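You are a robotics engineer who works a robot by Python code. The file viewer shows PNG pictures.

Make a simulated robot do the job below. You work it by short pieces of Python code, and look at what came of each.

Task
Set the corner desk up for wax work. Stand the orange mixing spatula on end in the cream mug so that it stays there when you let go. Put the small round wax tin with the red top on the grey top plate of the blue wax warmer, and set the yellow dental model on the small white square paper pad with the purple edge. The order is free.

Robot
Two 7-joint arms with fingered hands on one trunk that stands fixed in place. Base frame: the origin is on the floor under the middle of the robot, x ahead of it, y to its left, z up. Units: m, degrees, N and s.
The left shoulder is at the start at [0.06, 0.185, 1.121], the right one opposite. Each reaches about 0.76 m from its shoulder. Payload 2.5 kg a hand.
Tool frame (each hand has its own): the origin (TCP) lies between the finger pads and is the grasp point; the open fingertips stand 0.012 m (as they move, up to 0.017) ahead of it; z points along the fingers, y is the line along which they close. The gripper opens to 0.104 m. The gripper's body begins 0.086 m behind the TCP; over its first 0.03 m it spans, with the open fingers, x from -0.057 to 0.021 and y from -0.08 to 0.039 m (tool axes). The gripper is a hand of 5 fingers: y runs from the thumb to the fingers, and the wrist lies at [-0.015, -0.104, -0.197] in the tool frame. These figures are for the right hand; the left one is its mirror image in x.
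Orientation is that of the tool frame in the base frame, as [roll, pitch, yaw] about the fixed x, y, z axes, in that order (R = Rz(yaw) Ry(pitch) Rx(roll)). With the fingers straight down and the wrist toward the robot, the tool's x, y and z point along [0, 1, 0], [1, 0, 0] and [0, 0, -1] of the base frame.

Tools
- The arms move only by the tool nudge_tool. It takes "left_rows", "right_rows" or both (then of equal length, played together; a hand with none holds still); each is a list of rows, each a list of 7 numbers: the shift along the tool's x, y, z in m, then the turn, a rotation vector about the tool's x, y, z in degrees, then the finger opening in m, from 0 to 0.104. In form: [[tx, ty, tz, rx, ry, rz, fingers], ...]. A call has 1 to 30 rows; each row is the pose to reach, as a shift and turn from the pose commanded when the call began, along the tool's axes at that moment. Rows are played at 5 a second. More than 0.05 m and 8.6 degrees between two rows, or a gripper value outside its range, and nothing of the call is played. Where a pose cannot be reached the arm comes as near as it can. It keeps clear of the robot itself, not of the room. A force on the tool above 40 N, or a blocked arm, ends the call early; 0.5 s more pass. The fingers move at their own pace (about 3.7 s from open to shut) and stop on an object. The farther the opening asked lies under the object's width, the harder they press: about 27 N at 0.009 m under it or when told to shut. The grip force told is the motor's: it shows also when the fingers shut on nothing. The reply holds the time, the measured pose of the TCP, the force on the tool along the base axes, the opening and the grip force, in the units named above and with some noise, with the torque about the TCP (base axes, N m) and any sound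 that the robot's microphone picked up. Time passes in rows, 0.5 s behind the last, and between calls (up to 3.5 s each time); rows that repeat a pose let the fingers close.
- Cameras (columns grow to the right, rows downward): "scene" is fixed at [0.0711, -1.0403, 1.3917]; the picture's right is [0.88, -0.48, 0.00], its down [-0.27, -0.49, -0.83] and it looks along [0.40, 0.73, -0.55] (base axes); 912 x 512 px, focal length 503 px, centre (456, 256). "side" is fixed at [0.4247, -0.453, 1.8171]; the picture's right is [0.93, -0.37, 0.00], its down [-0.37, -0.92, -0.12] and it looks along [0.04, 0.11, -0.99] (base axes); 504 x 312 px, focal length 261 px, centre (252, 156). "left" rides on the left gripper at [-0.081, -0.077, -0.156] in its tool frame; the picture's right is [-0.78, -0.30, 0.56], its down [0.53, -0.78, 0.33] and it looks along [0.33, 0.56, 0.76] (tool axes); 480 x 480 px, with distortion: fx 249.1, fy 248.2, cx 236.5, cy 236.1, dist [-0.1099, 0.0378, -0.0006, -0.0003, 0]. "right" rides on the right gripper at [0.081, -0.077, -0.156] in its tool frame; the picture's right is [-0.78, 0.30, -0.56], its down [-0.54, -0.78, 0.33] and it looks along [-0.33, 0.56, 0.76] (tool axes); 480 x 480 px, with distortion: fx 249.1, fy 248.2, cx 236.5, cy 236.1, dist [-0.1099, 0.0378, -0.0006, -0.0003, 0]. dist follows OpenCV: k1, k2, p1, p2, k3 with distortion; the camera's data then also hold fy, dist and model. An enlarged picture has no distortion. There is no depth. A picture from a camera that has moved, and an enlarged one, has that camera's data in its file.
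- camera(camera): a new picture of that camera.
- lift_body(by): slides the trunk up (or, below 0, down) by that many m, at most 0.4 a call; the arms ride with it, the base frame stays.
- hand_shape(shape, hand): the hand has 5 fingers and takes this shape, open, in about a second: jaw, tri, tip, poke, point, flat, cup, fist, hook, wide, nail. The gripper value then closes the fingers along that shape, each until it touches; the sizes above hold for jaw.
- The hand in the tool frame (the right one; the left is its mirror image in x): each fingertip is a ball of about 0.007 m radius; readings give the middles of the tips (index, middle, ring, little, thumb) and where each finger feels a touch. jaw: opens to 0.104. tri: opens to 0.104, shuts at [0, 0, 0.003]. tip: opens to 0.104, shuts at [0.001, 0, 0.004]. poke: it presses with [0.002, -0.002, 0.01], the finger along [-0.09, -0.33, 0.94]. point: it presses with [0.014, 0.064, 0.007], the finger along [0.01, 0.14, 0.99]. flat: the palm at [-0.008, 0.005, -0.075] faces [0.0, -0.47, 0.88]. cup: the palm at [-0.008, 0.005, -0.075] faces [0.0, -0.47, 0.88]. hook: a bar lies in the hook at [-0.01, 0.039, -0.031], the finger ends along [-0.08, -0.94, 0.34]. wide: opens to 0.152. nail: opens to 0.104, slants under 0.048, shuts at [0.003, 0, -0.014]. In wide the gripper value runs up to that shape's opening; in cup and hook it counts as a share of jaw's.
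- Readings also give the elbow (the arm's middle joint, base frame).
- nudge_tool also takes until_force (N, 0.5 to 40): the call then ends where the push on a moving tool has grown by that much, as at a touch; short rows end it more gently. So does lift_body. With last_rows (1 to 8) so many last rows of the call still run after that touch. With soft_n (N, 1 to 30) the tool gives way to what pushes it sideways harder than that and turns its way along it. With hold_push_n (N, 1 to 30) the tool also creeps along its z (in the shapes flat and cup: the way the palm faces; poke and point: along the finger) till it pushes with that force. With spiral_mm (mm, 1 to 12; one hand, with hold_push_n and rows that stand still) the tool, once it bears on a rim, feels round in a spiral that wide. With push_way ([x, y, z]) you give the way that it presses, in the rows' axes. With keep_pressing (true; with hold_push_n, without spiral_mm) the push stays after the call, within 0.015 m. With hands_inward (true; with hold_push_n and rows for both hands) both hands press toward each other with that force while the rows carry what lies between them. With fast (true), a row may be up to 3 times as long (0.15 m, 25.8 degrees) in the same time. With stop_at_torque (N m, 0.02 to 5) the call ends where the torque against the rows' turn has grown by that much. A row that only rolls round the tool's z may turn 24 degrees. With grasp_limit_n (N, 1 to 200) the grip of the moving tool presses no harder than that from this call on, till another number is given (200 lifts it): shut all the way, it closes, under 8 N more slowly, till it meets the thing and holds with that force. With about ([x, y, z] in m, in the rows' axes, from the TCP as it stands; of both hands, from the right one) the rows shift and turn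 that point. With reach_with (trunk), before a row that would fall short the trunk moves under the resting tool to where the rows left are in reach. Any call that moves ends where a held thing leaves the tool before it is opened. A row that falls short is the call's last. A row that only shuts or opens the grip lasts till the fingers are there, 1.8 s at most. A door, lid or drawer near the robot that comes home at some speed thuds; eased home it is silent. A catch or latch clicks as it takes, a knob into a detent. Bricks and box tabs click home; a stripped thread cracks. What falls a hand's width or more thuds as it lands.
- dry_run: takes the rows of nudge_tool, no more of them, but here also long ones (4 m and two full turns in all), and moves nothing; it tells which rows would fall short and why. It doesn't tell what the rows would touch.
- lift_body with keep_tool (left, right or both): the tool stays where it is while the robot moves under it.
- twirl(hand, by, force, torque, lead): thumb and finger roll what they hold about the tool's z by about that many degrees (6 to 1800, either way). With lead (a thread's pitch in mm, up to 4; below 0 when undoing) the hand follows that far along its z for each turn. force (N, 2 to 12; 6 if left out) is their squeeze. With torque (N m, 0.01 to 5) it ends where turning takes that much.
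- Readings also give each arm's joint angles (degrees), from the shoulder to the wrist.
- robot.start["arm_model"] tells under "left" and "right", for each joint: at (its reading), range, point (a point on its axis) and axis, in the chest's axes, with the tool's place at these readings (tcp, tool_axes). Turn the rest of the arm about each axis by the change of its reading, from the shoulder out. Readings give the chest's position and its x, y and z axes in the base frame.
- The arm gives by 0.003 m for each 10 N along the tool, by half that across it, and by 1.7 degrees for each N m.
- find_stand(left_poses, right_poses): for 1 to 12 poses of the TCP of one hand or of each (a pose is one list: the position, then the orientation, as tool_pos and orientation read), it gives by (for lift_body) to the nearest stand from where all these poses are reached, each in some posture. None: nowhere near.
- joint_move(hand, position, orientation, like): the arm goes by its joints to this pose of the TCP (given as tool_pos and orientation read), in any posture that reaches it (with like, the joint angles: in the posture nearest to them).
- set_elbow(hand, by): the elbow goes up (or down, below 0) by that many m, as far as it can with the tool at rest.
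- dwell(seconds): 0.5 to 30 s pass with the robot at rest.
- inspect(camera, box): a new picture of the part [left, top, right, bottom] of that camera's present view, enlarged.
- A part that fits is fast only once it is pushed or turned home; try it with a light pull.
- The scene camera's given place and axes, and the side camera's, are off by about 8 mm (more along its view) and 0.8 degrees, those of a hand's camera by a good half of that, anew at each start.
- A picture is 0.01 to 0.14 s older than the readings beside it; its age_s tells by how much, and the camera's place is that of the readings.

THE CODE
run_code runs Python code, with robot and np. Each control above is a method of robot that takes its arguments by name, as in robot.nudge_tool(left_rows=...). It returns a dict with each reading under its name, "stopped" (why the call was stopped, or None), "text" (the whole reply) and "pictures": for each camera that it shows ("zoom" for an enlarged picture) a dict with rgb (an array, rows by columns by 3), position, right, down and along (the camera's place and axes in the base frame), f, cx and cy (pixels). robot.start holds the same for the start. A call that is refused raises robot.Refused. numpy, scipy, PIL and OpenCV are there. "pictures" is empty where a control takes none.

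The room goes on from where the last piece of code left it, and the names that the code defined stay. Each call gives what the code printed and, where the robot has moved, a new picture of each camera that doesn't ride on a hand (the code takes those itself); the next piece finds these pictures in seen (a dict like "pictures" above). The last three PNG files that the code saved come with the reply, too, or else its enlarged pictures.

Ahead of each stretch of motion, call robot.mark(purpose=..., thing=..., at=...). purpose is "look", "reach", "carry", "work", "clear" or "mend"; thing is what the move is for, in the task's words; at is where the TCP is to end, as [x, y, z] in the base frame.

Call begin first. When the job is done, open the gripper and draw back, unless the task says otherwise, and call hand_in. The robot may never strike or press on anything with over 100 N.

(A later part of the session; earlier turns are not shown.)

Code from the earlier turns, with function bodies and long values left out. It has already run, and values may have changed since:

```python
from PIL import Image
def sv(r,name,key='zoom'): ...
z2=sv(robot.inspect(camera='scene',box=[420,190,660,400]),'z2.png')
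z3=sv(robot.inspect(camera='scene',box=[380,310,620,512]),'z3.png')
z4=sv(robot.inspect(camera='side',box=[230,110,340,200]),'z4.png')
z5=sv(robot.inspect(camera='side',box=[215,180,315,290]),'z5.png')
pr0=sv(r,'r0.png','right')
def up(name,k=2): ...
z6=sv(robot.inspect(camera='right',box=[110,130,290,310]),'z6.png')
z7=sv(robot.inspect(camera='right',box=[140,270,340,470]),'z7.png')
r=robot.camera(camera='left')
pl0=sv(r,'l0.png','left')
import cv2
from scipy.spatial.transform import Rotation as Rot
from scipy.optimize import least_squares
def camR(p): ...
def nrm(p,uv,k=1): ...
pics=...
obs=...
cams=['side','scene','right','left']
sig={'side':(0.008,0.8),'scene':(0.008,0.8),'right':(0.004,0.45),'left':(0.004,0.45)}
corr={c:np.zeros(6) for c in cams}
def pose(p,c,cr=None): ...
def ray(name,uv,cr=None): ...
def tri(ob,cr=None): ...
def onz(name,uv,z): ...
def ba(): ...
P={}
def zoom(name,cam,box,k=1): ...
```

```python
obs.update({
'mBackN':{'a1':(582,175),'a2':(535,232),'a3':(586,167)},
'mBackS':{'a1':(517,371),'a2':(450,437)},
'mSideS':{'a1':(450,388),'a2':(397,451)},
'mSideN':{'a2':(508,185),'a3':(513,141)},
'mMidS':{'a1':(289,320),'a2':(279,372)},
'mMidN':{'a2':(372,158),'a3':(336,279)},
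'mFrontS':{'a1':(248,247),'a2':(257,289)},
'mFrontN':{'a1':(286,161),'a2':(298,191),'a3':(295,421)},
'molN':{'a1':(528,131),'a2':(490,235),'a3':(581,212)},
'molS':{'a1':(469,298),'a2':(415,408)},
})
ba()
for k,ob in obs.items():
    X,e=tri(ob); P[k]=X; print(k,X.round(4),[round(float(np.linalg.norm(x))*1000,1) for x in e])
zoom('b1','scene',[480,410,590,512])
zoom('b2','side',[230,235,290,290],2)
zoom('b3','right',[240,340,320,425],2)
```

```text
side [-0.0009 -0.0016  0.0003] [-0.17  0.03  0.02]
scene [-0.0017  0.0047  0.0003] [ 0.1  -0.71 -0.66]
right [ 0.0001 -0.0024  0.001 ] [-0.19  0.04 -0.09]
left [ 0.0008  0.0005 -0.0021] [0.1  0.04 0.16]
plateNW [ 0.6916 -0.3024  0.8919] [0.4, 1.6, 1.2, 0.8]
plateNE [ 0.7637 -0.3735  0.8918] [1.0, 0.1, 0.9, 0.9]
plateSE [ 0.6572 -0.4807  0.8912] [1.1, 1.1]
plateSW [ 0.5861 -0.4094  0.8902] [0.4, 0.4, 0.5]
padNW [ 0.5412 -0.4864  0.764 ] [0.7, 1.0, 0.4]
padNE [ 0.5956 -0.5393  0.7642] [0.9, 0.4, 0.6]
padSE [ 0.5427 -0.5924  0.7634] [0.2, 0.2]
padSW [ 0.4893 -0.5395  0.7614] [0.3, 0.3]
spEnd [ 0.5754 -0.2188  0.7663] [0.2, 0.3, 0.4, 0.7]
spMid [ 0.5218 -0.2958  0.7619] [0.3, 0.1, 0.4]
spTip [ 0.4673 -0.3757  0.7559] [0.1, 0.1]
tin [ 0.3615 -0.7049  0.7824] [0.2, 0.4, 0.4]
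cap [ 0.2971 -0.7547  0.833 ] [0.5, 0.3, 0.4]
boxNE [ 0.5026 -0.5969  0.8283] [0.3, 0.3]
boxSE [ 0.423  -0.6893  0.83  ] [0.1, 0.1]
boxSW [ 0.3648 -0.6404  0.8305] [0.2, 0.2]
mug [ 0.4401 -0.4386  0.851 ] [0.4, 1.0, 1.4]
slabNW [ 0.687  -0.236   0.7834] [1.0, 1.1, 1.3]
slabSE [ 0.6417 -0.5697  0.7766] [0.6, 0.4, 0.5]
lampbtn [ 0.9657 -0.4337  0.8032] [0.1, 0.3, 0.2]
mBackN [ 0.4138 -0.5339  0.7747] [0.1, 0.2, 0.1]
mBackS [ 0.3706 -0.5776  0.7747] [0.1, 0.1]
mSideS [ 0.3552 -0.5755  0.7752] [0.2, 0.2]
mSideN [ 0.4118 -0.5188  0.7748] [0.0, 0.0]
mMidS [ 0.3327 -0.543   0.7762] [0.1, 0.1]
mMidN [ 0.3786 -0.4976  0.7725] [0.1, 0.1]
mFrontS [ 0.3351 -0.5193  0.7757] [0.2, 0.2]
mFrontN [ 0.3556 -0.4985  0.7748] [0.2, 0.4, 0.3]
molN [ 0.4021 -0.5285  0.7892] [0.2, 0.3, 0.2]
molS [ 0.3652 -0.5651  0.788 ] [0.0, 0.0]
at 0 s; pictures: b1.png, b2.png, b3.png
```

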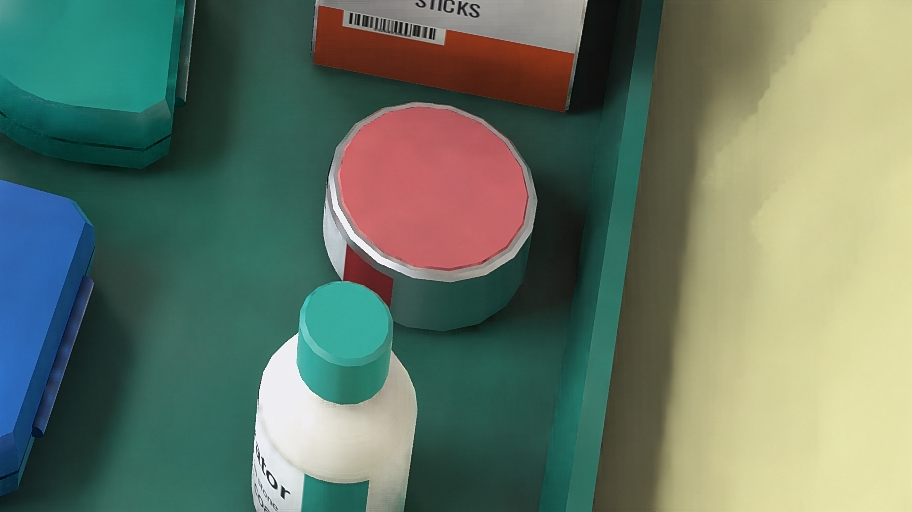

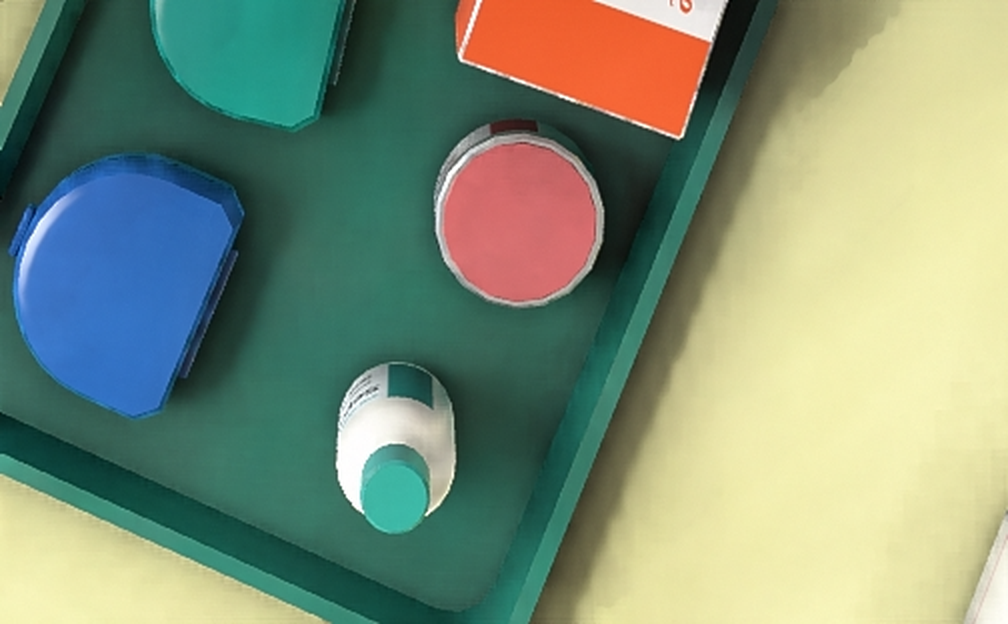

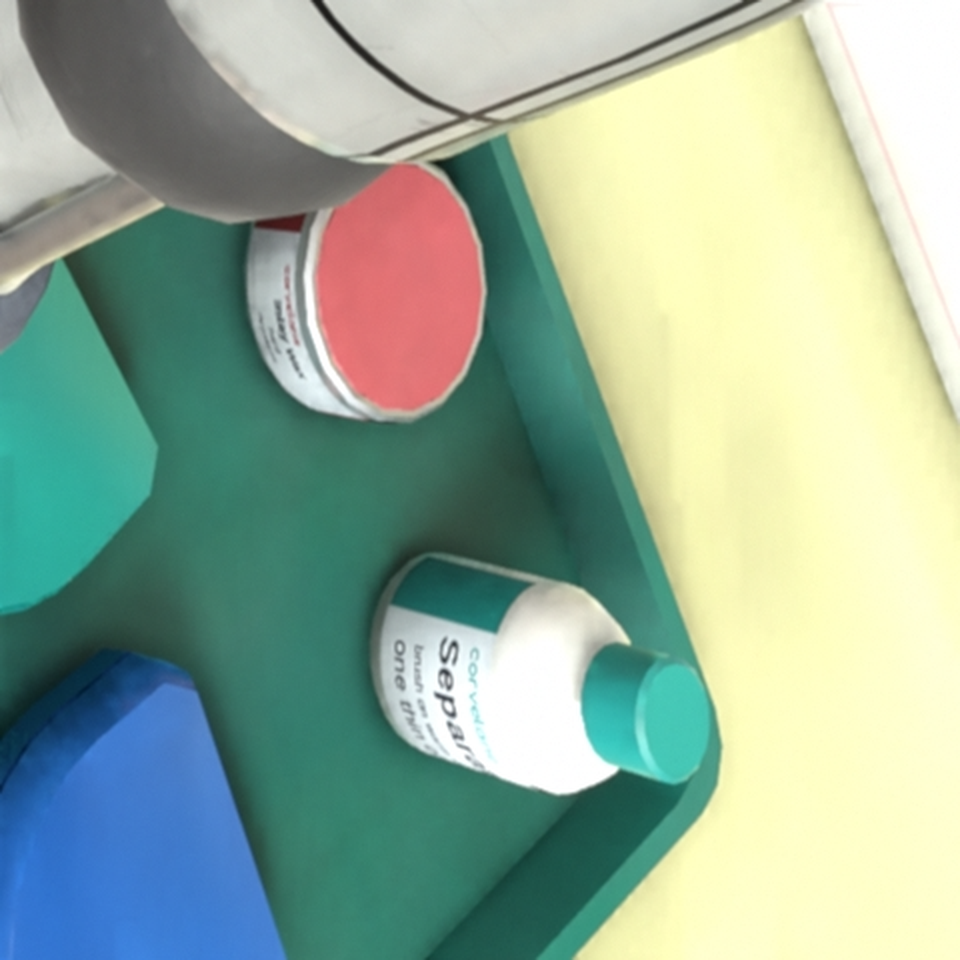

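```python
def show(n,X): 
    print(n,np.round(X,4),'uv',np.round(UV(X),4))
a=np.radians(-44.6); U=np.array([np.cos(a),np.sin(a),0]); V=np.array([-np.sin(a),np.cos(a),0]); Z=np.array([0,0,1.])
def UV(X): return np.array([X@U,X@V,X[2]])
def W(u,v,z): return U*u+V*v+Z*z
for k in P: show(k,P[k])
X,e=tri({'b1':(433,186),'b2':(520,221),'b3':(399,286)}); show('tin',X); tinz=X[2]
for uv in [(436,220),(604,220),(520,134),(520,307)]: show('tinrim',onz('b2',uv,tinz-0.002))
for uv in [(329,192),(537,200)]: show('tinrim',onz('b1',uv,tinz-0.002))
def vert(name,uv,X):
    o,d=ray(name,uv); t=((X-o)[:2]@d[:2])/(d[:2]@d[:2]); return o+t*d
show('boxSE bottom',vert('b1',(567,111),P['boxSE']))
show('boxSW bottom',vert('b1',(313,65),P['boxSW']))
show('model bottom',vert('a1',(514,422),P['mBackS']))
show('model bottom',vert('a1',(289,371),P['mMidS']))
show('model bottom',vert('a3',(250,424),P['mFrontN']))
show('case corner',tri({'b1':(166,98),'b2':(318,120),'b3':(157,448)})[0])
show('tray NW',tri({'a1':(255,8),'a2':(290,10),'a3':(93,145)})[0])
show('tray NE',tri({'z3':(658,132),'z5':(655,180),'z7':(560,72)})[0])
for uv in [(745,10),(778,10),(500,620),(535,620)]: show('tray E rim',onz('b2',uv,0.78))
for uv in [(270,40),(290,55),(20,600),(50,610),(700,150),(700,172)]: show('tray W/N rim',onz('a2',uv,0.78))
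for uv in [(219,494),(370,494),(294,418),(294,571),(424,550)]: show('mug rim',onz('z4',uv,0.851))
for uv in [(345,0),(80,620)]: show('desk edge',onz('z4',uv,0.751))
zoom('c1','side',[240,112,285,170],2)
zoom('c2','right',[115,180,205,270],2)
zoom('c3','scene',[455,240,535,345])
```

```text
plateNW [ 0.6916 -0.3024  0.8919] uv [0.7047 0.2703 0.8919]
plateNE [ 0.7637 -0.3735  0.8918] uv [0.806  0.2703 0.8918]
plateSE [ 0.6572 -0.4807  0.8912] uv [0.8055 0.1192 0.8912]
plateSW [ 0.5861 -0.4094  0.8902] uv [0.7047 0.12   0.8902]
padNW [ 0.5412 -0.4864  0.764 ] uv [0.7269 0.0336 0.764 ]
padNE [ 0.5956 -0.5393  0.7642] uv [0.8027 0.0342 0.7642]
padSE [ 0.5427 -0.5924  0.7634] uv [ 0.8024 -0.0408  0.7634]
padSW [ 0.4893 -0.5395  0.7614] uv [ 0.7272 -0.0406  0.7614]
spEnd [ 0.5754 -0.2188  0.7663] uv [0.5633 0.2482 0.7663]
spMid [ 0.5218 -0.2958  0.7619] uv [0.5792 0.1557 0.7619]
spTip [ 0.4673 -0.3757  0.7559] uv [0.5966 0.0606 0.7559]
tin [ 0.3615 -0.7049  0.7824] uv [ 0.7524 -0.248   0.7824]
cap [ 0.2971 -0.7547  0.833 ] uv [ 0.7414 -0.3288  0.833 ]
boxNW [ 0.4397 -0.5316  0.8177] uv [ 0.6864 -0.0698  0.8177]
boxNE [ 0.5026 -0.5969  0.8283] uv [ 0.777  -0.0721  0.8283]
boxSE [ 0.423  -0.6893  0.83  ] uv [ 0.7852 -0.1938  0.83  ]
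boxSW [ 0.3648 -0.6404  0.8305] uv [ 0.7094 -0.1998  0.8305]
mug [ 0.4401 -0.4386  0.851 ] uv [ 0.6213 -0.0033  0.851 ]
slabNW [ 0.687  -0.236   0.7834] uv [0.6549 0.3144 0.7834]
slabSE [ 0.6417 -0.5697  0.7766] uv [0.8569 0.0449 0.7766]
lampbtn [ 0.9657 -0.4337  0.8032] uv [0.9921 0.3693 0.8032]
mBackN [ 0.4138 -0.5339  0.7747] uv [ 0.6696 -0.0896  0.7747]
mBackS [ 0.3706 -0.5776  0.7747] uv [ 0.6694 -0.1511  0.7747]
mSideS [ 0.3552 -0.5755  0.7752] uv [ 0.657  -0.1604  0.7752]
mSideN [ 0.4118 -0.5188  0.7748] uv [ 0.6575 -0.0803  0.7748]
mMidS [ 0.3327 -0.543   0.7762] uv [ 0.6182 -0.1531  0.7762]
mMidN [ 0.3786 -0.4976  0.7725] uv [ 0.619  -0.0885  0.7725]
mFrontS [ 0.3351 -0.5193  0.7757] uv [ 0.6032 -0.1345  0.7757]
mFrontN [ 0.3556 -0.4985  0.7748] uv [ 0.6032 -0.1053  0.7748]
molN [ 0.4021 -0.5285  0.7892] uv [ 0.6574 -0.094   0.7892]
molS [ 0.3652 -0.5651  0.788 ] uv [ 0.6568 -0.146   0.788 ]
tin [ 0.3619 -0.7055  0.7823] uv [ 0.7531 -0.2482  0.7823]
tinrim [ 0.3356 -0.6954  0.7803] uv [ 0.7272 -0.2595  0.7803]
tinrim [ 0.3882 -0.7164  0.7803] uv [ 0.7795 -0.2375  0.7803]
tinrim [ 0.3724 -0.6799  0.7803] uv [ 0.7426 -0.2226  0.7803]
tinrim [ 0.3513 -0.7321  0.7803] uv [ 0.7642 -0.2746  0.7803]
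tinrim [ 0.3365 -0.6926  0.7803] uv [ 0.7259 -0.2569  0.7803]
tinrim [ 0.3859 -0.7212  0.7803] uv [ 0.7811 -0.2425  0.7803]
boxSE bottom [ 0.4231 -0.6895  0.7587] uv [ 0.7854 -0.1938  0.7587]
boxSW bottom [ 0.3655 -0.6409  0.7585] uv [ 0.7103 -0.1997  0.7585]
model bottom [ 0.3705 -0.5776  0.7585] uv [ 0.6693 -0.1511  0.7585]
model bottom [ 0.3328 -0.5431  0.76  ] uv [ 0.6183 -0.153   0.76  ]
model bottom [ 0.3552 -0.4987  0.7587] uv [ 0.6031 -0.1057  0.7587]
case corner [ 0.3107 -0.6481  0.7836] uv [ 0.6763 -0.2434  0.7836]
tray NW [ 0.3749 -0.449   0.775 ] uv [ 0.5822 -0.0564  0.775 ]
tray NE [ 0.5319 -0.6031  0.775 ] uv [ 0.8022 -0.056   0.775 ]
tray E rim [ 0.4588 -0.6705  0.78  ] uv [ 0.7974 -0.1553  0.78  ]
tray E rim [ 0.4692 -0.6746  0.78  ] uv [ 0.8078 -0.1509  0.78  ]
tray E rim [ 0.3077 -0.8225  0.78  ] uv [ 0.7966 -0.3696  0.78  ]
tray E rim [ 0.3185 -0.8268  0.78  ] uv [ 0.8073 -0.3651  0.78  ]
tray W/N rim [ 0.3643 -0.4559  0.78  ] uv [ 0.5795 -0.0688  0.78  ]
tray W/N rim [ 0.368  -0.4619  0.78  ] uv [ 0.5863 -0.0705  0.78  ]
tray W/N rim [ 0.2432 -0.5739  0.78  ] uv [ 0.5761 -0.2378  0.78  ]
tray W/N rim [ 0.25   -0.5795  0.78  ] uv [ 0.5849 -0.2371  0.78  ]
tray W/N rim [ 0.4658 -0.5295  0.78  ] uv [ 0.7035 -0.05    0.78  ]
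tray W/N rim [ 0.4635 -0.5352  0.78  ] uv [ 0.7058 -0.0556  0.78  ]
mug rim [ 0.4035 -0.4238  0.851 ] uv [ 0.5849 -0.0184  0.851 ]
mug rim [ 0.4779 -0.4535  0.851 ] uv [0.6587 0.0127 0.851 ]
mug rim [ 0.4555 -0.4011  0.851 ] uv [0.6059 0.0343 0.851 ]
mug rim [ 0.4254 -0.4761  0.851 ] uv [ 0.6372 -0.0403  0.851 ]
mug rim [ 0.4934 -0.4914  0.851 ] uv [ 0.6963 -0.0034  0.851 ]
desk edge [ 0.5813 -0.1728  0.751 ] uv [0.5352 0.2851 0.751 ]
desk edge [ 0.2996 -0.4588  0.751 ] uv [ 0.5354 -0.1163  0.751 ]
at 0 s; pictures: c1.png, c2.png, c3.png
```

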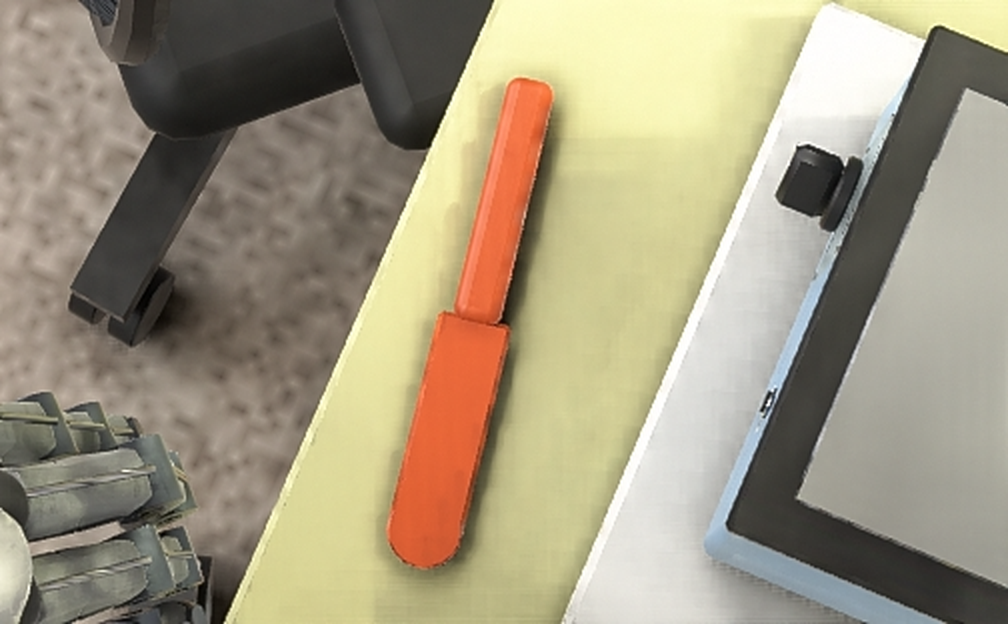

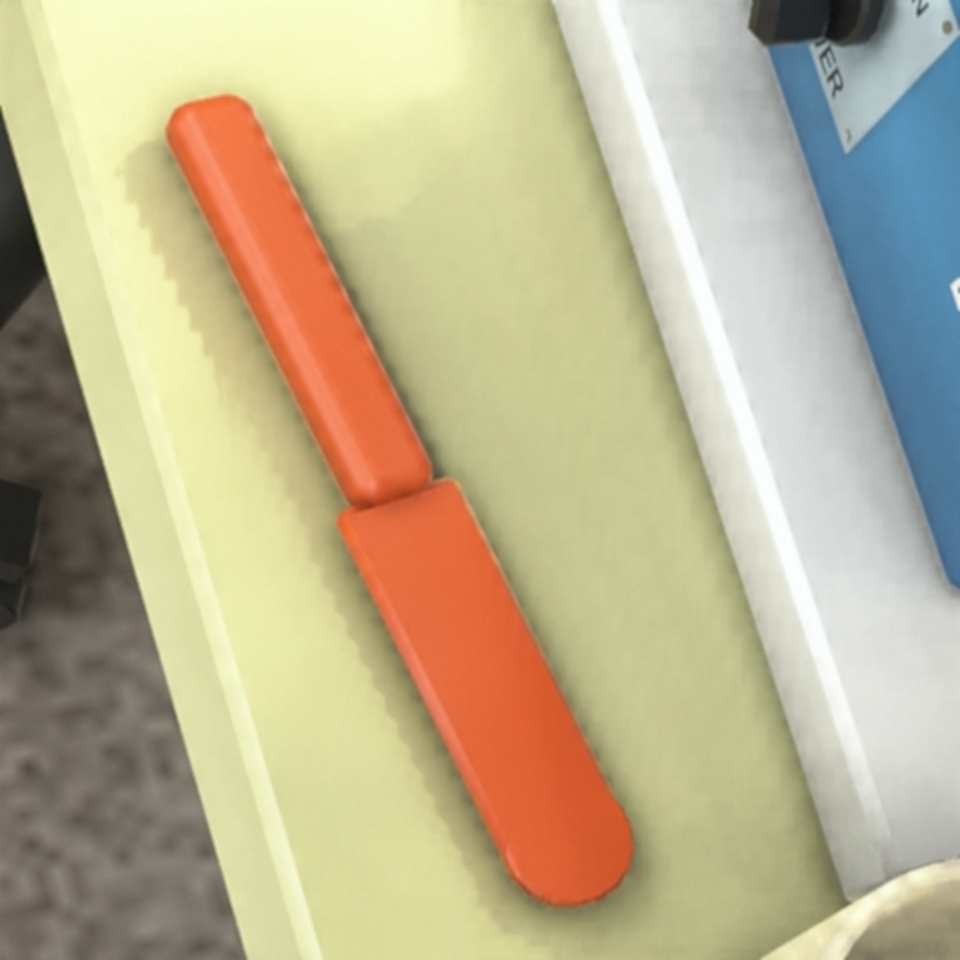

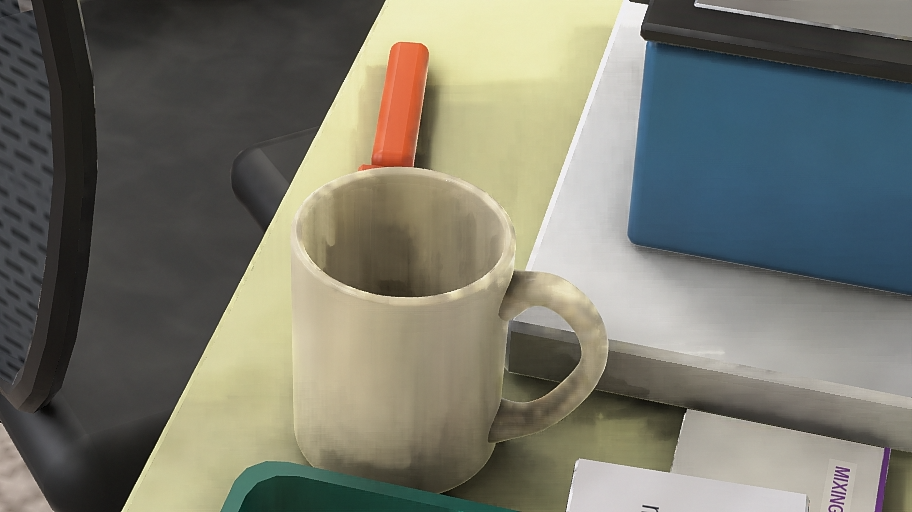

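```python
zoom('d1','scene',[280,0,500,200])
zoom('d2','side',[130,0,290,160],2)
zoom('d3','side',[100,120,260,280],2)
```

```text
at 0 s; pictures: d1.png, d2.png, d3.png
```

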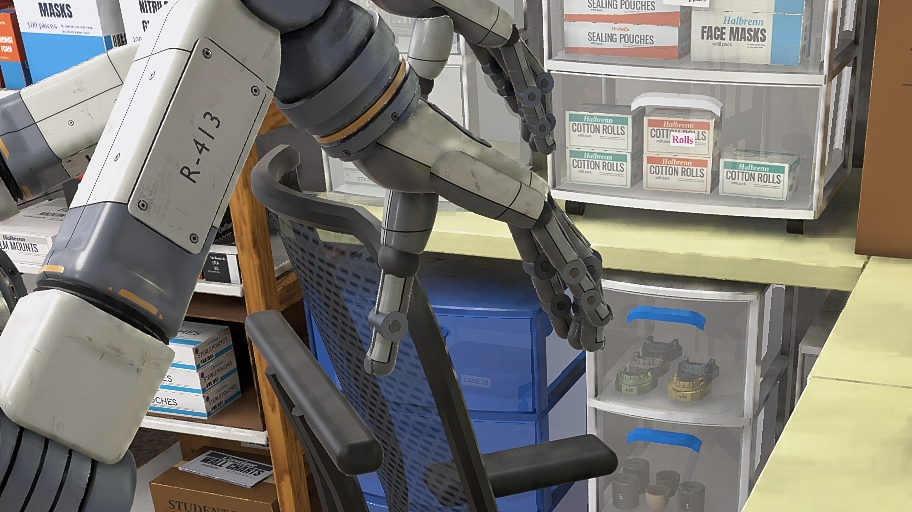

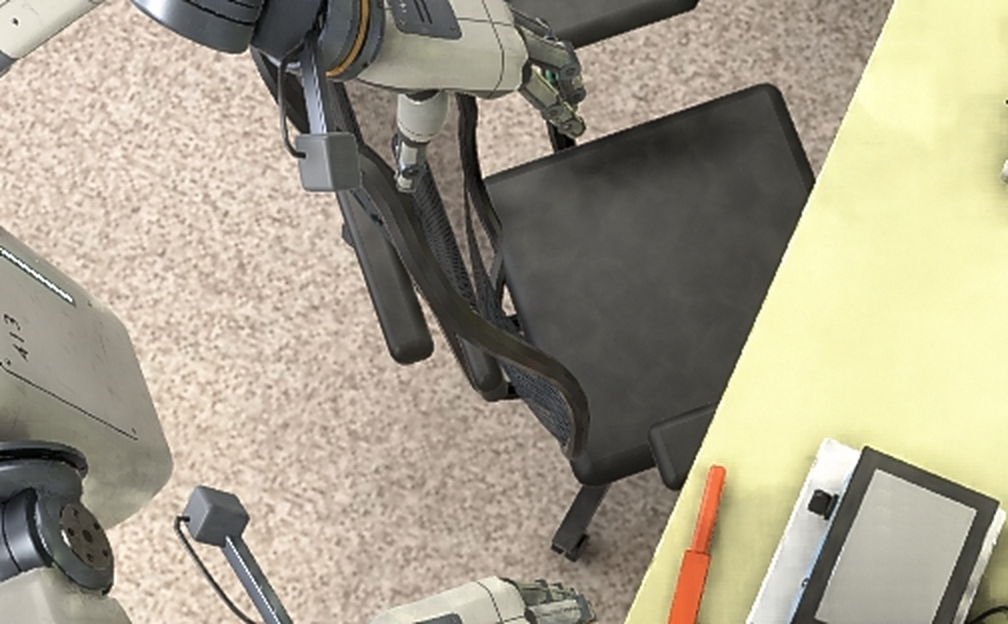

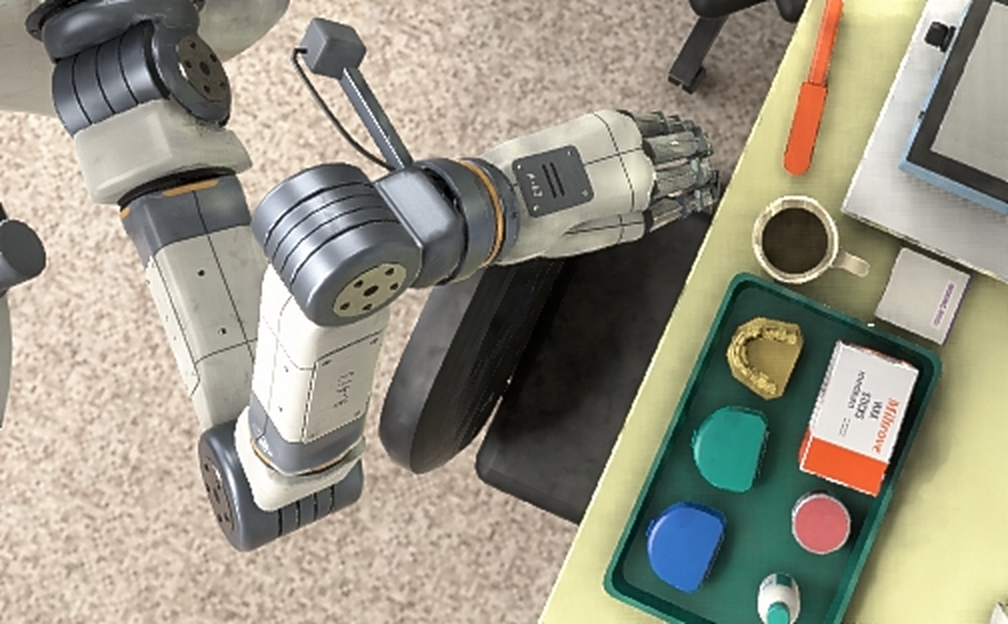

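```python
def T(n,ob):
    X,e=tri(ob); print(n,X.round(3),'uv',UV(X).round(3),[round(float(np.linalg.norm(x))*1000,1) for x in e]); return X
T('headrest near end',{'d1':(358,448),'d2':(411,350),'l0':(745,780)})
T('chair back near corner',{'d1':(365,220),'d2':(572,385),'l0':(725,690)})
T('chair back mid',{'d1':(275,195),'d2':(460,310),'l0':(560,775)})
T('armrest',{'z2':(240,205),'d2':(655,430),'l0':(730,552)})
T('low chair top',{'scene':(300,355),'d3':(440,290),'r0':(60,730)})
T('low chair top2',{'scene':(215,460),'d3':(392,410)})
T('black lamp end N',{'scene':(686,198),'side':(366,167)})
T('black lamp end S',{'scene':(722,268),'side':(350,244)})
T('blue shade bottom',{'scene':(742,138),'side':(392,172)})
T('thumb R',{'d1':(379,364),'z7':(300,470)})
T('white box corner',{'scene':(721,396),'z5':(743,538)})
am=robot.start['arm_model']['right']
q0=np.array(am['at']); pts=np.array(am['point']); axs=np.array(am['axis']); axs/=np.linalg.norm(axs,axis=1)[:,None]; rng=np.array(am['range'])
tcp0=np.array(am['tcp']); R0=np.array(am['tool_axes']).T
def fk(q,cz=1.1219):
    R=np.eye(3); t=np.array([-0.0004,0.0001,cz]); J=[];A=[]
    for i in range(7):
        J.append(R@pts[i]+t); A.append(R@axs[i])
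        Ri=Rot.from_rotvec(axs[i]*np.radians(q[i]-q0[i])).as_matrix()
        t=t+R@(pts[i]-Ri@pts[i]); R=R@Ri
    return R@tcp0+t,R@R0,np.array(J),np.array(A)
def ik(p,R,qs,cz=1.1219,w=0.002):
    def f(q):
        a,b,_,_=fk(q,cz); return np.concatenate([(a-p)*100,Rot.from_matrix(b@R.T).as_rotvec()*30,(q-qs)*w])
    s=least_squares(f,np.clip(qs,rng[:,0]+1.01,rng[:,1]-1.01),bounds=(rng[:,0]+1,rng[:,1]-1)); return s.x,np.linalg.norm(s.fun[:3])/100,np.degrees(np.linalg.norm(s.fun[3:6])/30)
def Rt(head,tx=0,ty=0):
    # head: base heading of tool y; tx>0: fingers lean outward; ty: turn about tool y
    h=np.radians(head); y=np.array([np.cos(h),np.sin(h),0]); z=-Z; x=np.cross(y,z)
    return np.array([x,y,z]).T@Rot.from_euler('y',ty,degrees=True).as_matrix()@Rot.from_euler('x',-tx,degrees=True).as_matrix()
def rpy(R): return Rot.from_matrix(R).as_euler('xyz',degrees=True)
print(Rt(0,10),Rt(-34.6,0,90))
for cz in [1.12,1.07,1.03]:
  print(cz)
  for n,p,R in [('spat',np.array([0.553,-0.251,0.766]),Rt(-34.6)),('spat5',np.array([0.553,-0.251,0.766]),Rt(-34.6,5)),('spat_y',np.array([0.553,-0.251,0.766]),Rt(-34.6,5,10)),
    ('mugup',np.array([0.44,-0.4386,1.04]),Rt(-34.6,0,90)),('mugup2',np.array([0.44,-0.4386,1.04]),Rt(-70,0,90)),('mugup3',np.array([0.44,-0.4386,1.04]),Rt(-90,0,90)),('mugdn2',np.array([0.44,-0.4386,0.93]),Rt(-70,0,90)),
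    ('model',W(0.636,-0.12,0.772),Rt(-44.6)),('pad',W(0.765,-0.003,0.777),Rt(-44.6)),('tin',W(0.753,-0.248,0.774),Rt(-85,6)),('plate',W(0.75,0.185,0.906),Rt(-25,6))]:
    q,e,er=ik(p,R,q0,cz); print(n,q.round(0),round(e,4),round(er,1),'elbow',fk(q,cz)[2][3].round(3),'wrist',fk(q,cz)[2][5].round(3))
```

```text
headrest near end [ 0.336 -0.056  0.934] uv [0.279 0.196 0.934] [3.7, 2.2, 5.4]
chair back near corner [ 0.392 -0.141  1.123] uv [0.378 0.175 1.123] [57.1, 84.5, 39.6]
chair back mid [ 0.356 -0.075  1.137] uv [0.306 0.197 1.137] [66.1, 64.3, 39.9]
armrest [ 0.539 -0.123  0.648] uv [0.47  0.291 0.648] [1.7, 0.9, 2.1]
low chair top [ 0.135 -0.303  0.728] uv [ 0.309 -0.121  0.728] [14.6, 74.7, 84.9]
low chair top2 [-0.038 -0.444  0.683] uv [ 0.285 -0.343  0.683] [4.9, 4.9]
black lamp end N [ 0.785 -0.531  0.988] uv [0.932 0.173 0.988] [1.9, 1.9]
black lamp end S [ 0.634 -0.721  1.007] uv [ 0.958 -0.068  1.007] [0.0, 0.0]
blue shade bottom [ 0.806 -0.569  1.102] uv [0.973 0.161 1.102] [14.2, 14.2]
thumb R [ 0.27  -0.352  1.119] uv [ 0.439 -0.061  1.119] [1.2, 1.2]
white box corner [ 0.505 -0.812  0.922] uv [ 0.93  -0.223  0.922] [30.6, 30.6]
[[ 0.          0.98480775  0.17364818]
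 [ 1.          0.          0.        ]
 [ 0.          0.17364818 -0.98480775]] [[ 1.26086640e-16  8.23136369e-01  5.67843745e-01]
 [ 1.82772990e-16 -5.67843745e-01  8.23136369e-01]
 [ 1.00000000e+00  0.00000000e+00 -2.22044605e-16]]
1.12
spat [ 34.  24. -27.  81.   4. -81.  55.] 0.0 0.0 elbow [ 0.214 -0.286  0.922] wrist [ 0.458 -0.204  0.963]
spat5 [ 31.  24. -28.  84.  -1. -79.  57.] 0.0 0.0 elbow [ 0.203 -0.285  0.914] wrist [ 0.445 -0.195  0.953]
spat_y [ 24.  25. -20.  89.   2. -72.  58.] 0.0 0.0 elbow [ 0.179 -0.291  0.901] wrist [ 0.426 -0.221  0.948]
mugup [  5.  37.  52.  87.  99. -70.  31.] 0.0 0.0 elbow [ 0.09  -0.36   0.916] wrist [ 0.242 -0.542  1.025]
mugup2 [  9.   7.  55. 123.  48. -58.  55.] 0.0 0.0 elbow [ 0.114 -0.236  0.86 ] wrist [ 0.219 -0.408  1.025]
mugup3 [ 22. -15.  54. 131.  16. -50.  53.] 0.0 0.0 elbow [ 0.17  -0.131  0.879] wrist [ 0.243 -0.334  1.025]
mugdn2 [ -0.   0.  54. 108.  67. -41.  29.] 0.0 0.0 elbow [ 0.071 -0.203  0.85 ] wrist [ 0.219 -0.408  0.915]
model [-18.  54.  22.  94.  33. -63.  40.] 0.0 0.0 elbow [ 0.03  -0.408  0.97 ] wrist [ 0.284 -0.469  0.969]
pad [ 48.  41. -13.  38.  22. -55.  25.] 0.0001 0.0 elbow [ 0.226 -0.358  0.995] wrist [ 0.458 -0.477  0.974]
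tin [ 27.  58.  -4.  41.  16. -58.  60.] 0.0 0.0 elbow [ 0.143 -0.412  0.998] wrist [ 0.336 -0.582  0.959]
plate [ 69.  27. -21.  37.  19. -62.  17.] 0.0001 0.0 elbow [ 0.293 -0.302  1.048] wrist [ 0.545 -0.356  1.091]
1.07
spat [ 38.  26. -28.  87.   8. -89.  54.] 0.0 0.0 elbow [ 0.226 -0.296  0.888] wrist [ 0.458 -0.204  0.963]
spat5 [ 35.  26. -28.  90.   3. -87.  56.] 0.0 0.0 elbow [ 0.216 -0.296  0.879] wrist [ 0.445 -0.195  0.953]
spat_y [ 29.  28. -21.  95.   7. -80.  58.] 0.0 0.0 elbow [ 0.193 -0.305  0.867] wrist [ 0.426 -0.221  0.948]
mugup [  7.  42.  51.  90.  98. -70.  40.] 0.0 0.0 elbow [ 0.096 -0.378  0.884] wrist [ 0.242 -0.542  1.025]
mugup2 [ 13.  15.  53. 126.  43. -64.  66.] 0.0 0.0 elbow [ 0.13  -0.269  0.823] wrist [ 0.219 -0.408  1.025]
mugup3 [ 21.  -3.  45. 135.   6. -60.  70.] 0.0 0.0 elbow [ 0.171 -0.185  0.823] wrist [ 0.243 -0.334  1.025]
mugdn2 [  4.   2.  56. 116.  57. -49.  42.] 0.0 0.0 elbow [ 0.091 -0.211  0.802] wrist [ 0.219 -0.408  0.915]
model [-20.  58.  29.  99.  38. -70.  40.] 0.0 0.0 elbow [ 0.03  -0.419  0.938] wrist [ 0.284 -0.469  0.969]
pad [ 49.  44. -13.  47.  23. -64.  26.] 0.0 0.0 elbow [ 0.221 -0.37   0.955] wrist [ 0.458 -0.477  0.974]
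tin [ 24.  63.  -2.  50.  20. -66.  59.] 0.0 0.0 elbow [ 0.129 -0.424  0.964] wrist [ 0.336 -0.583  0.959]
plate [-65. 146.  30.  50. 110. -34.  39.] 0.0136 1.3 elbow [ 0.275 -0.328  1.151] wrist [ 0.527 -0.355  1.092]
1.03
spat [ 43.  28. -28.  89.  11. -95.  53.] 0.0 0.0 elbow [ 0.238 -0.302  0.864] wrist [ 0.458 -0.204  0.963]
spat5 [ 40.  28. -29.  93.   6. -93.  55.] 0.0 0.0 elbow [ 0.229 -0.303  0.855] wrist [ 0.445 -0.195  0.953]
spat_y [ 34.  30. -22.  98.  10. -87.  57.] 0.0 0.0 elbow [ 0.206 -0.313  0.842] wrist [ 0.426 -0.221  0.948]
mugup [  9.  47.  50.  91.  98. -70.  46.] 0.0 0.0 elbow [ 0.1   -0.394  0.863] wrist [ 0.242 -0.542  1.025]
mugup2 [ 17.  22.  51. 127.  41. -69.  74.] 0.0 0.0 elbow [ 0.141 -0.302  0.8  ] wrist [ 0.219 -0.408  1.025]
mugup3 [ 21.  11.  38. 136.   2. -69.  85.] 0.0 0.0 elbow [ 0.168 -0.249  0.79 ] wrist [ 0.243 -0.334  1.025]
mugdn2 [  8.   5.  56. 121.  50. -55.  51.] 0.0 0.0 elbow [ 0.106 -0.225  0.766] wrist [ 0.219 -0.408  0.915]
model [-20.  61.  34. 101.  42. -76.  39.] 0.0 0.0 elbow [ 0.033 -0.426  0.91 ] wrist [ 0.284 -0.469  0.969]
pad [ 52.  46. -13.  50.  24. -70.  25.] 0.0 0.0 elbow [ 0.222 -0.376  0.927] wrist [ 0.458 -0.477  0.974]
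tin [ 25.  66.  -1.  55.  22. -71.  57.] 0.0 0.0 elbow [ 0.124 -0.432  0.939] wrist [ 0.336 -0.583  0.959]
plate [-65. 146.  38.  44. 109. -42.  33.] 0.0083 0.9 elbow [ 0.275 -0.326  1.113] wrist [ 0.533 -0.355  1.09 ]
at 0 s; pictures: none, as the robot has not moved
```

```python
zoom('e1','scene',[320,170,500,350])
zoom('e2','left',[300,220,480,440],2)
zoom('e3','right',[0,90,150,290],2)
```

```text
at 0 s; pictures: e1.png, e2.png, e3.png
```

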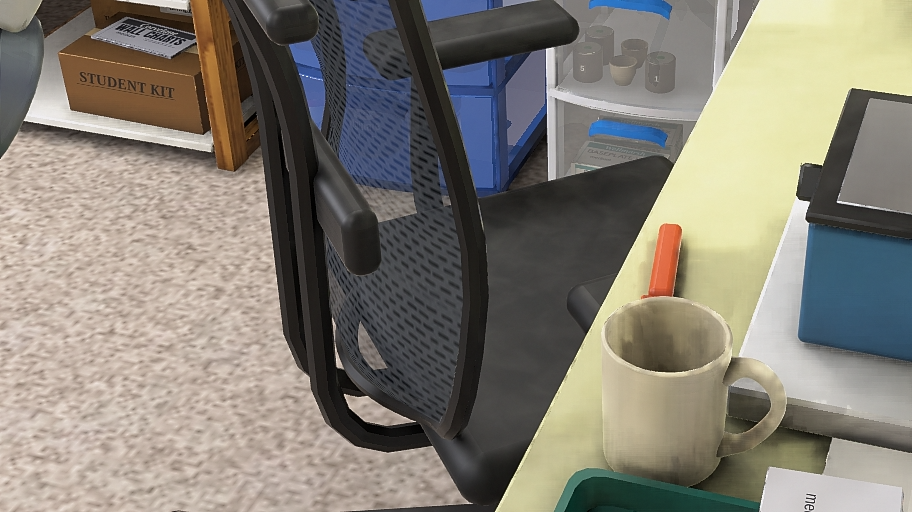

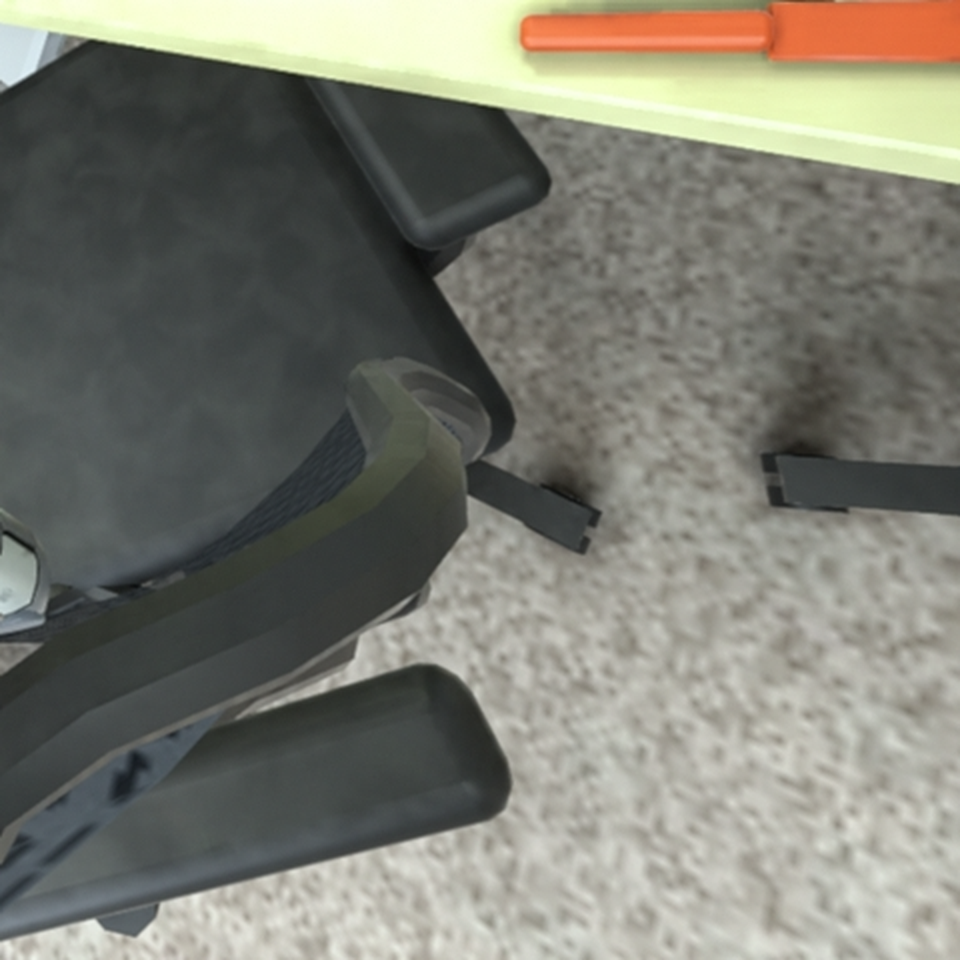

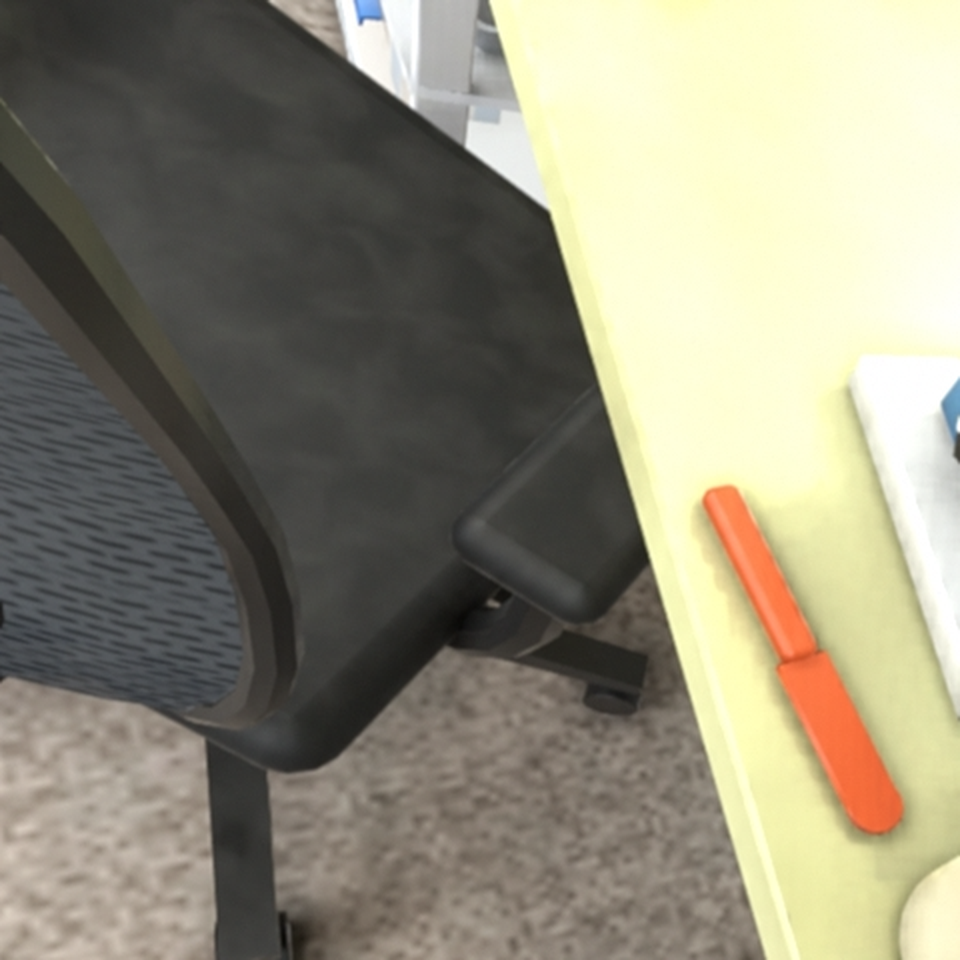

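```python
def dens(pl,n=30):
    pl=np.array(pl,float); return np.concatenate([np.linspace(pl[i],pl[i+1],n) for i in range(len(pl)-1)])
sidec=dens([(340,100),(365,160),(400,215),(430,280),(470,325),(520,348),(565,378),(580,415),(572,455)])
leftc=dens([(180,880),(280,960),(400,950),(500,830),(560,775),(640,735),(715,700),(730,670),(712,625),(745,630)])
def cm(n,uv,n2,c):
    rs=[tri({n:uv,n2:tuple(s)}) for s in c]; e=np.array([np.linalg.norm(r[1][0]) for r in rs])
    idx=[i for i in range(1,len(e)-1) if e[i]<=e[i-1] and e[i]<e[i+1] and e[i]<0.015]
    return [(rs[i][0].round(3).tolist(),round(float(e[i]),3)) for i in idx]
for n,uv in [('d1',(262,180)),('d1',(290,205)),('d1',(340,213)),('d1',(375,240)),('d1',(420,330)),('d1',(455,420)),('e1',(460,170)),('e1',(475,280)),('e1',(455,420))]:
    print(n,uv,cm(n,uv,'d2',sidec),cm(n,uv,'l0',leftc))
lowc=dens([(445,290),(415,335),(395,385),(392,430),(415,465)])
lowr=dens([(95,720),(60,735),(42,770),(38,850),(40,950)])
for uv in [(320,353),(290,362),(260,390),(230,430),(212,480)]:
    print(uv,cm('scene',uv,'d3',lowc),cm('scene',uv,'r0',lowr))
```

```text
d1 (262, 180) [] [([0.34, 0.18, 1.099], 0.003), ([0.327, 0.08, 1.117], 0.013)]
d1 (290, 205) [] [([0.337, 0.084, 1.1], 0.0)]
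d1 (340, 213) [([0.369, 0.05, 1.098], 0.0), ([0.366, 0.022, 1.104], 0.005)] [([0.363, 0.025, 1.104], 0.0), ([0.364, 0.014, 1.106], 0.005)]
d1 (375, 240) [([0.378, -0.016, 1.091], 0.0), ([0.377, -0.023, 1.092], 0.002), ([0.371, -0.081, 1.105], 0.013)] [([0.379, -0.011, 1.089], 0.0), ([0.379, -0.016, 1.09], 0.002), ([0.374, -0.058, 1.101], 0.009), ([0.37, -0.091, 1.111], 0.015)]
d1 (420, 330) [([0.388, -0.076, 1.033], 0.0), ([0.389, -0.096, 1.038], 0.007)] [([0.386, -0.083, 1.036], 0.0), ([0.389, -0.095, 1.039], 0.007)]
d1 (455, 420) [([0.411, -0.08, 0.953], 0.0), ([0.417, -0.093, 0.956], 0.01)] [([0.408, -0.088, 0.957], 0.0)]
e1 (460, 170) [([0.458, -0.068, 0.77], 0.0), ([0.458, -0.07, 0.771], 0.001)] [([0.456, -0.072, 0.773], 0.0)]
e1 (475, 280) [([0.463, -0.077, 0.66], 0.0), ([0.459, -0.086, 0.667], 0.0)] [([0.47, -0.058, 0.646], 0.0), ([0.466, -0.069, 0.655], 0.0)]
e1 (455, 420) [([0.471, 0.015, 0.425], 0.0)] [([0.452, -0.033, 0.47], 0.0)]
(320, 353) [] [([0.17, -0.252, 0.653], 0.0), ([0.166, -0.255, 0.657], 0.004)]
(290, 362) [] [([0.107, -0.298, 0.699], 0.0)]
(260, 390) [([0.047, -0.372, 0.727], 0.0), ([0.043, -0.384, 0.742], 0.004), ([0.036, -0.429, 0.793], 0.014)] []
(230, 430) [([-0.008, -0.442, 0.736], 0.0), ([-0.005, -0.469, 0.765], 0.0)] []
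(212, 480) [([-0.05, -0.465, 0.667], 0.003)] []
at 0 s; pictures: none, as the robot has not moved
```

```python
mc=(P['mFrontS']+P['mMidS']+P['mSideN']+P['mBackN'])/4; show('model grasp',mc)
robot.mark(purpose='reach',thing='yellow dental model',at=[float(mc[0]),float(mc[1]),0.776])
last=robot.hand_shape(shape='tri',hand='right'); print(last['text'])
zoom('f1','scene',[320,10,480,150])
zoom('f2','side',[160,130,250,200],2)
r=robot.camera(camera='right'); sv(r,'r1.png','right'); up('r1.png')
```

```text
model grasp [ 0.3733 -0.5288  0.7754] uv [ 0.6371 -0.1144  0.7754]
time: 0.9
left_tool_pos: [0.4569, -0.0473, 1.161]
left_orientation: [-180.0, 0.0, 90.0]
left_wrist_force: [-0.2, -0.8, -0.7]
left_ft_torque: [-0.02, 0.04, 0.02]
left_width: 0.1035
left_gripper_force: 0.0
left_shape: jaw
left_fingertips: [[-0.0061, 0.0582, 0.0036], [0.0111, 0.0592, 0.003], [0.0277, 0.0601, 0.0002], [0.0434, 0.0563, -0.0184], [-0.0001, -0.0593, 0.0013]]
left_joint angles: [105.7, 1.8, -56.7, 79.3, 60.2, -115.2, 64.3]
left_elbow: [0.3167, 0.1781, 1.2042]
right_tool_pos: [0.3335, -0.3515, 1.1249]
right_orientation: [180.0, 0.2, 90.1]
right_wrist_force: [-0.2, 0.3, 0.6]
right_ft_torque: [-0.02, 0.02, 0.04]
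right_width: 0.1019
right_gripper_force: 0.0
right_shape: tri
right_fingertips: [[0.009, 0.0583, 0.0035], [-0.0082, 0.0595, 0.0031], [-0.0248, -0.0077, -0.0498], [-0.0366, -0.0107, -0.0554], [0.0001, -0.0587, 0.0018]]
right_joint angles: [4.6, 89.2, 45.6, 114.9, 95.0, -102.3, 24.8]
right_elbow: [0.0729, -0.4561, 1.1289]
trunk travel left (down, up): [-0.516, 0.424]
chest position: [-0.0004, 0.0001, 1.1219]
chest axes: [[1.0, 0.0, 0.0], [0.0, 1.0, 0.0], [0.0, 0.0, 1.0]]
r1.png (480, 480, 3) {'position': array([ 0.2562, -0.2703,  1.2783]), 'right': array([ 0.2972, -0.7739,  0.5593]), 'down': array([-0.7768, -0.5367, -0.3297]), 'along': array([ 0.5553, -0.3364, -0.7606]), 'f': 249.1, 'cx': 236.5, 'cy': 236.1, 'fy': 248.2, 'dist': array([-0.1099,  0.0378, -0.0006, -0.0003,  0.    ]), 'model': 'radial', 'age_s': 0.028}
at 1 s; pictures: scene, side, f1.png, f2.png, r1.png
```

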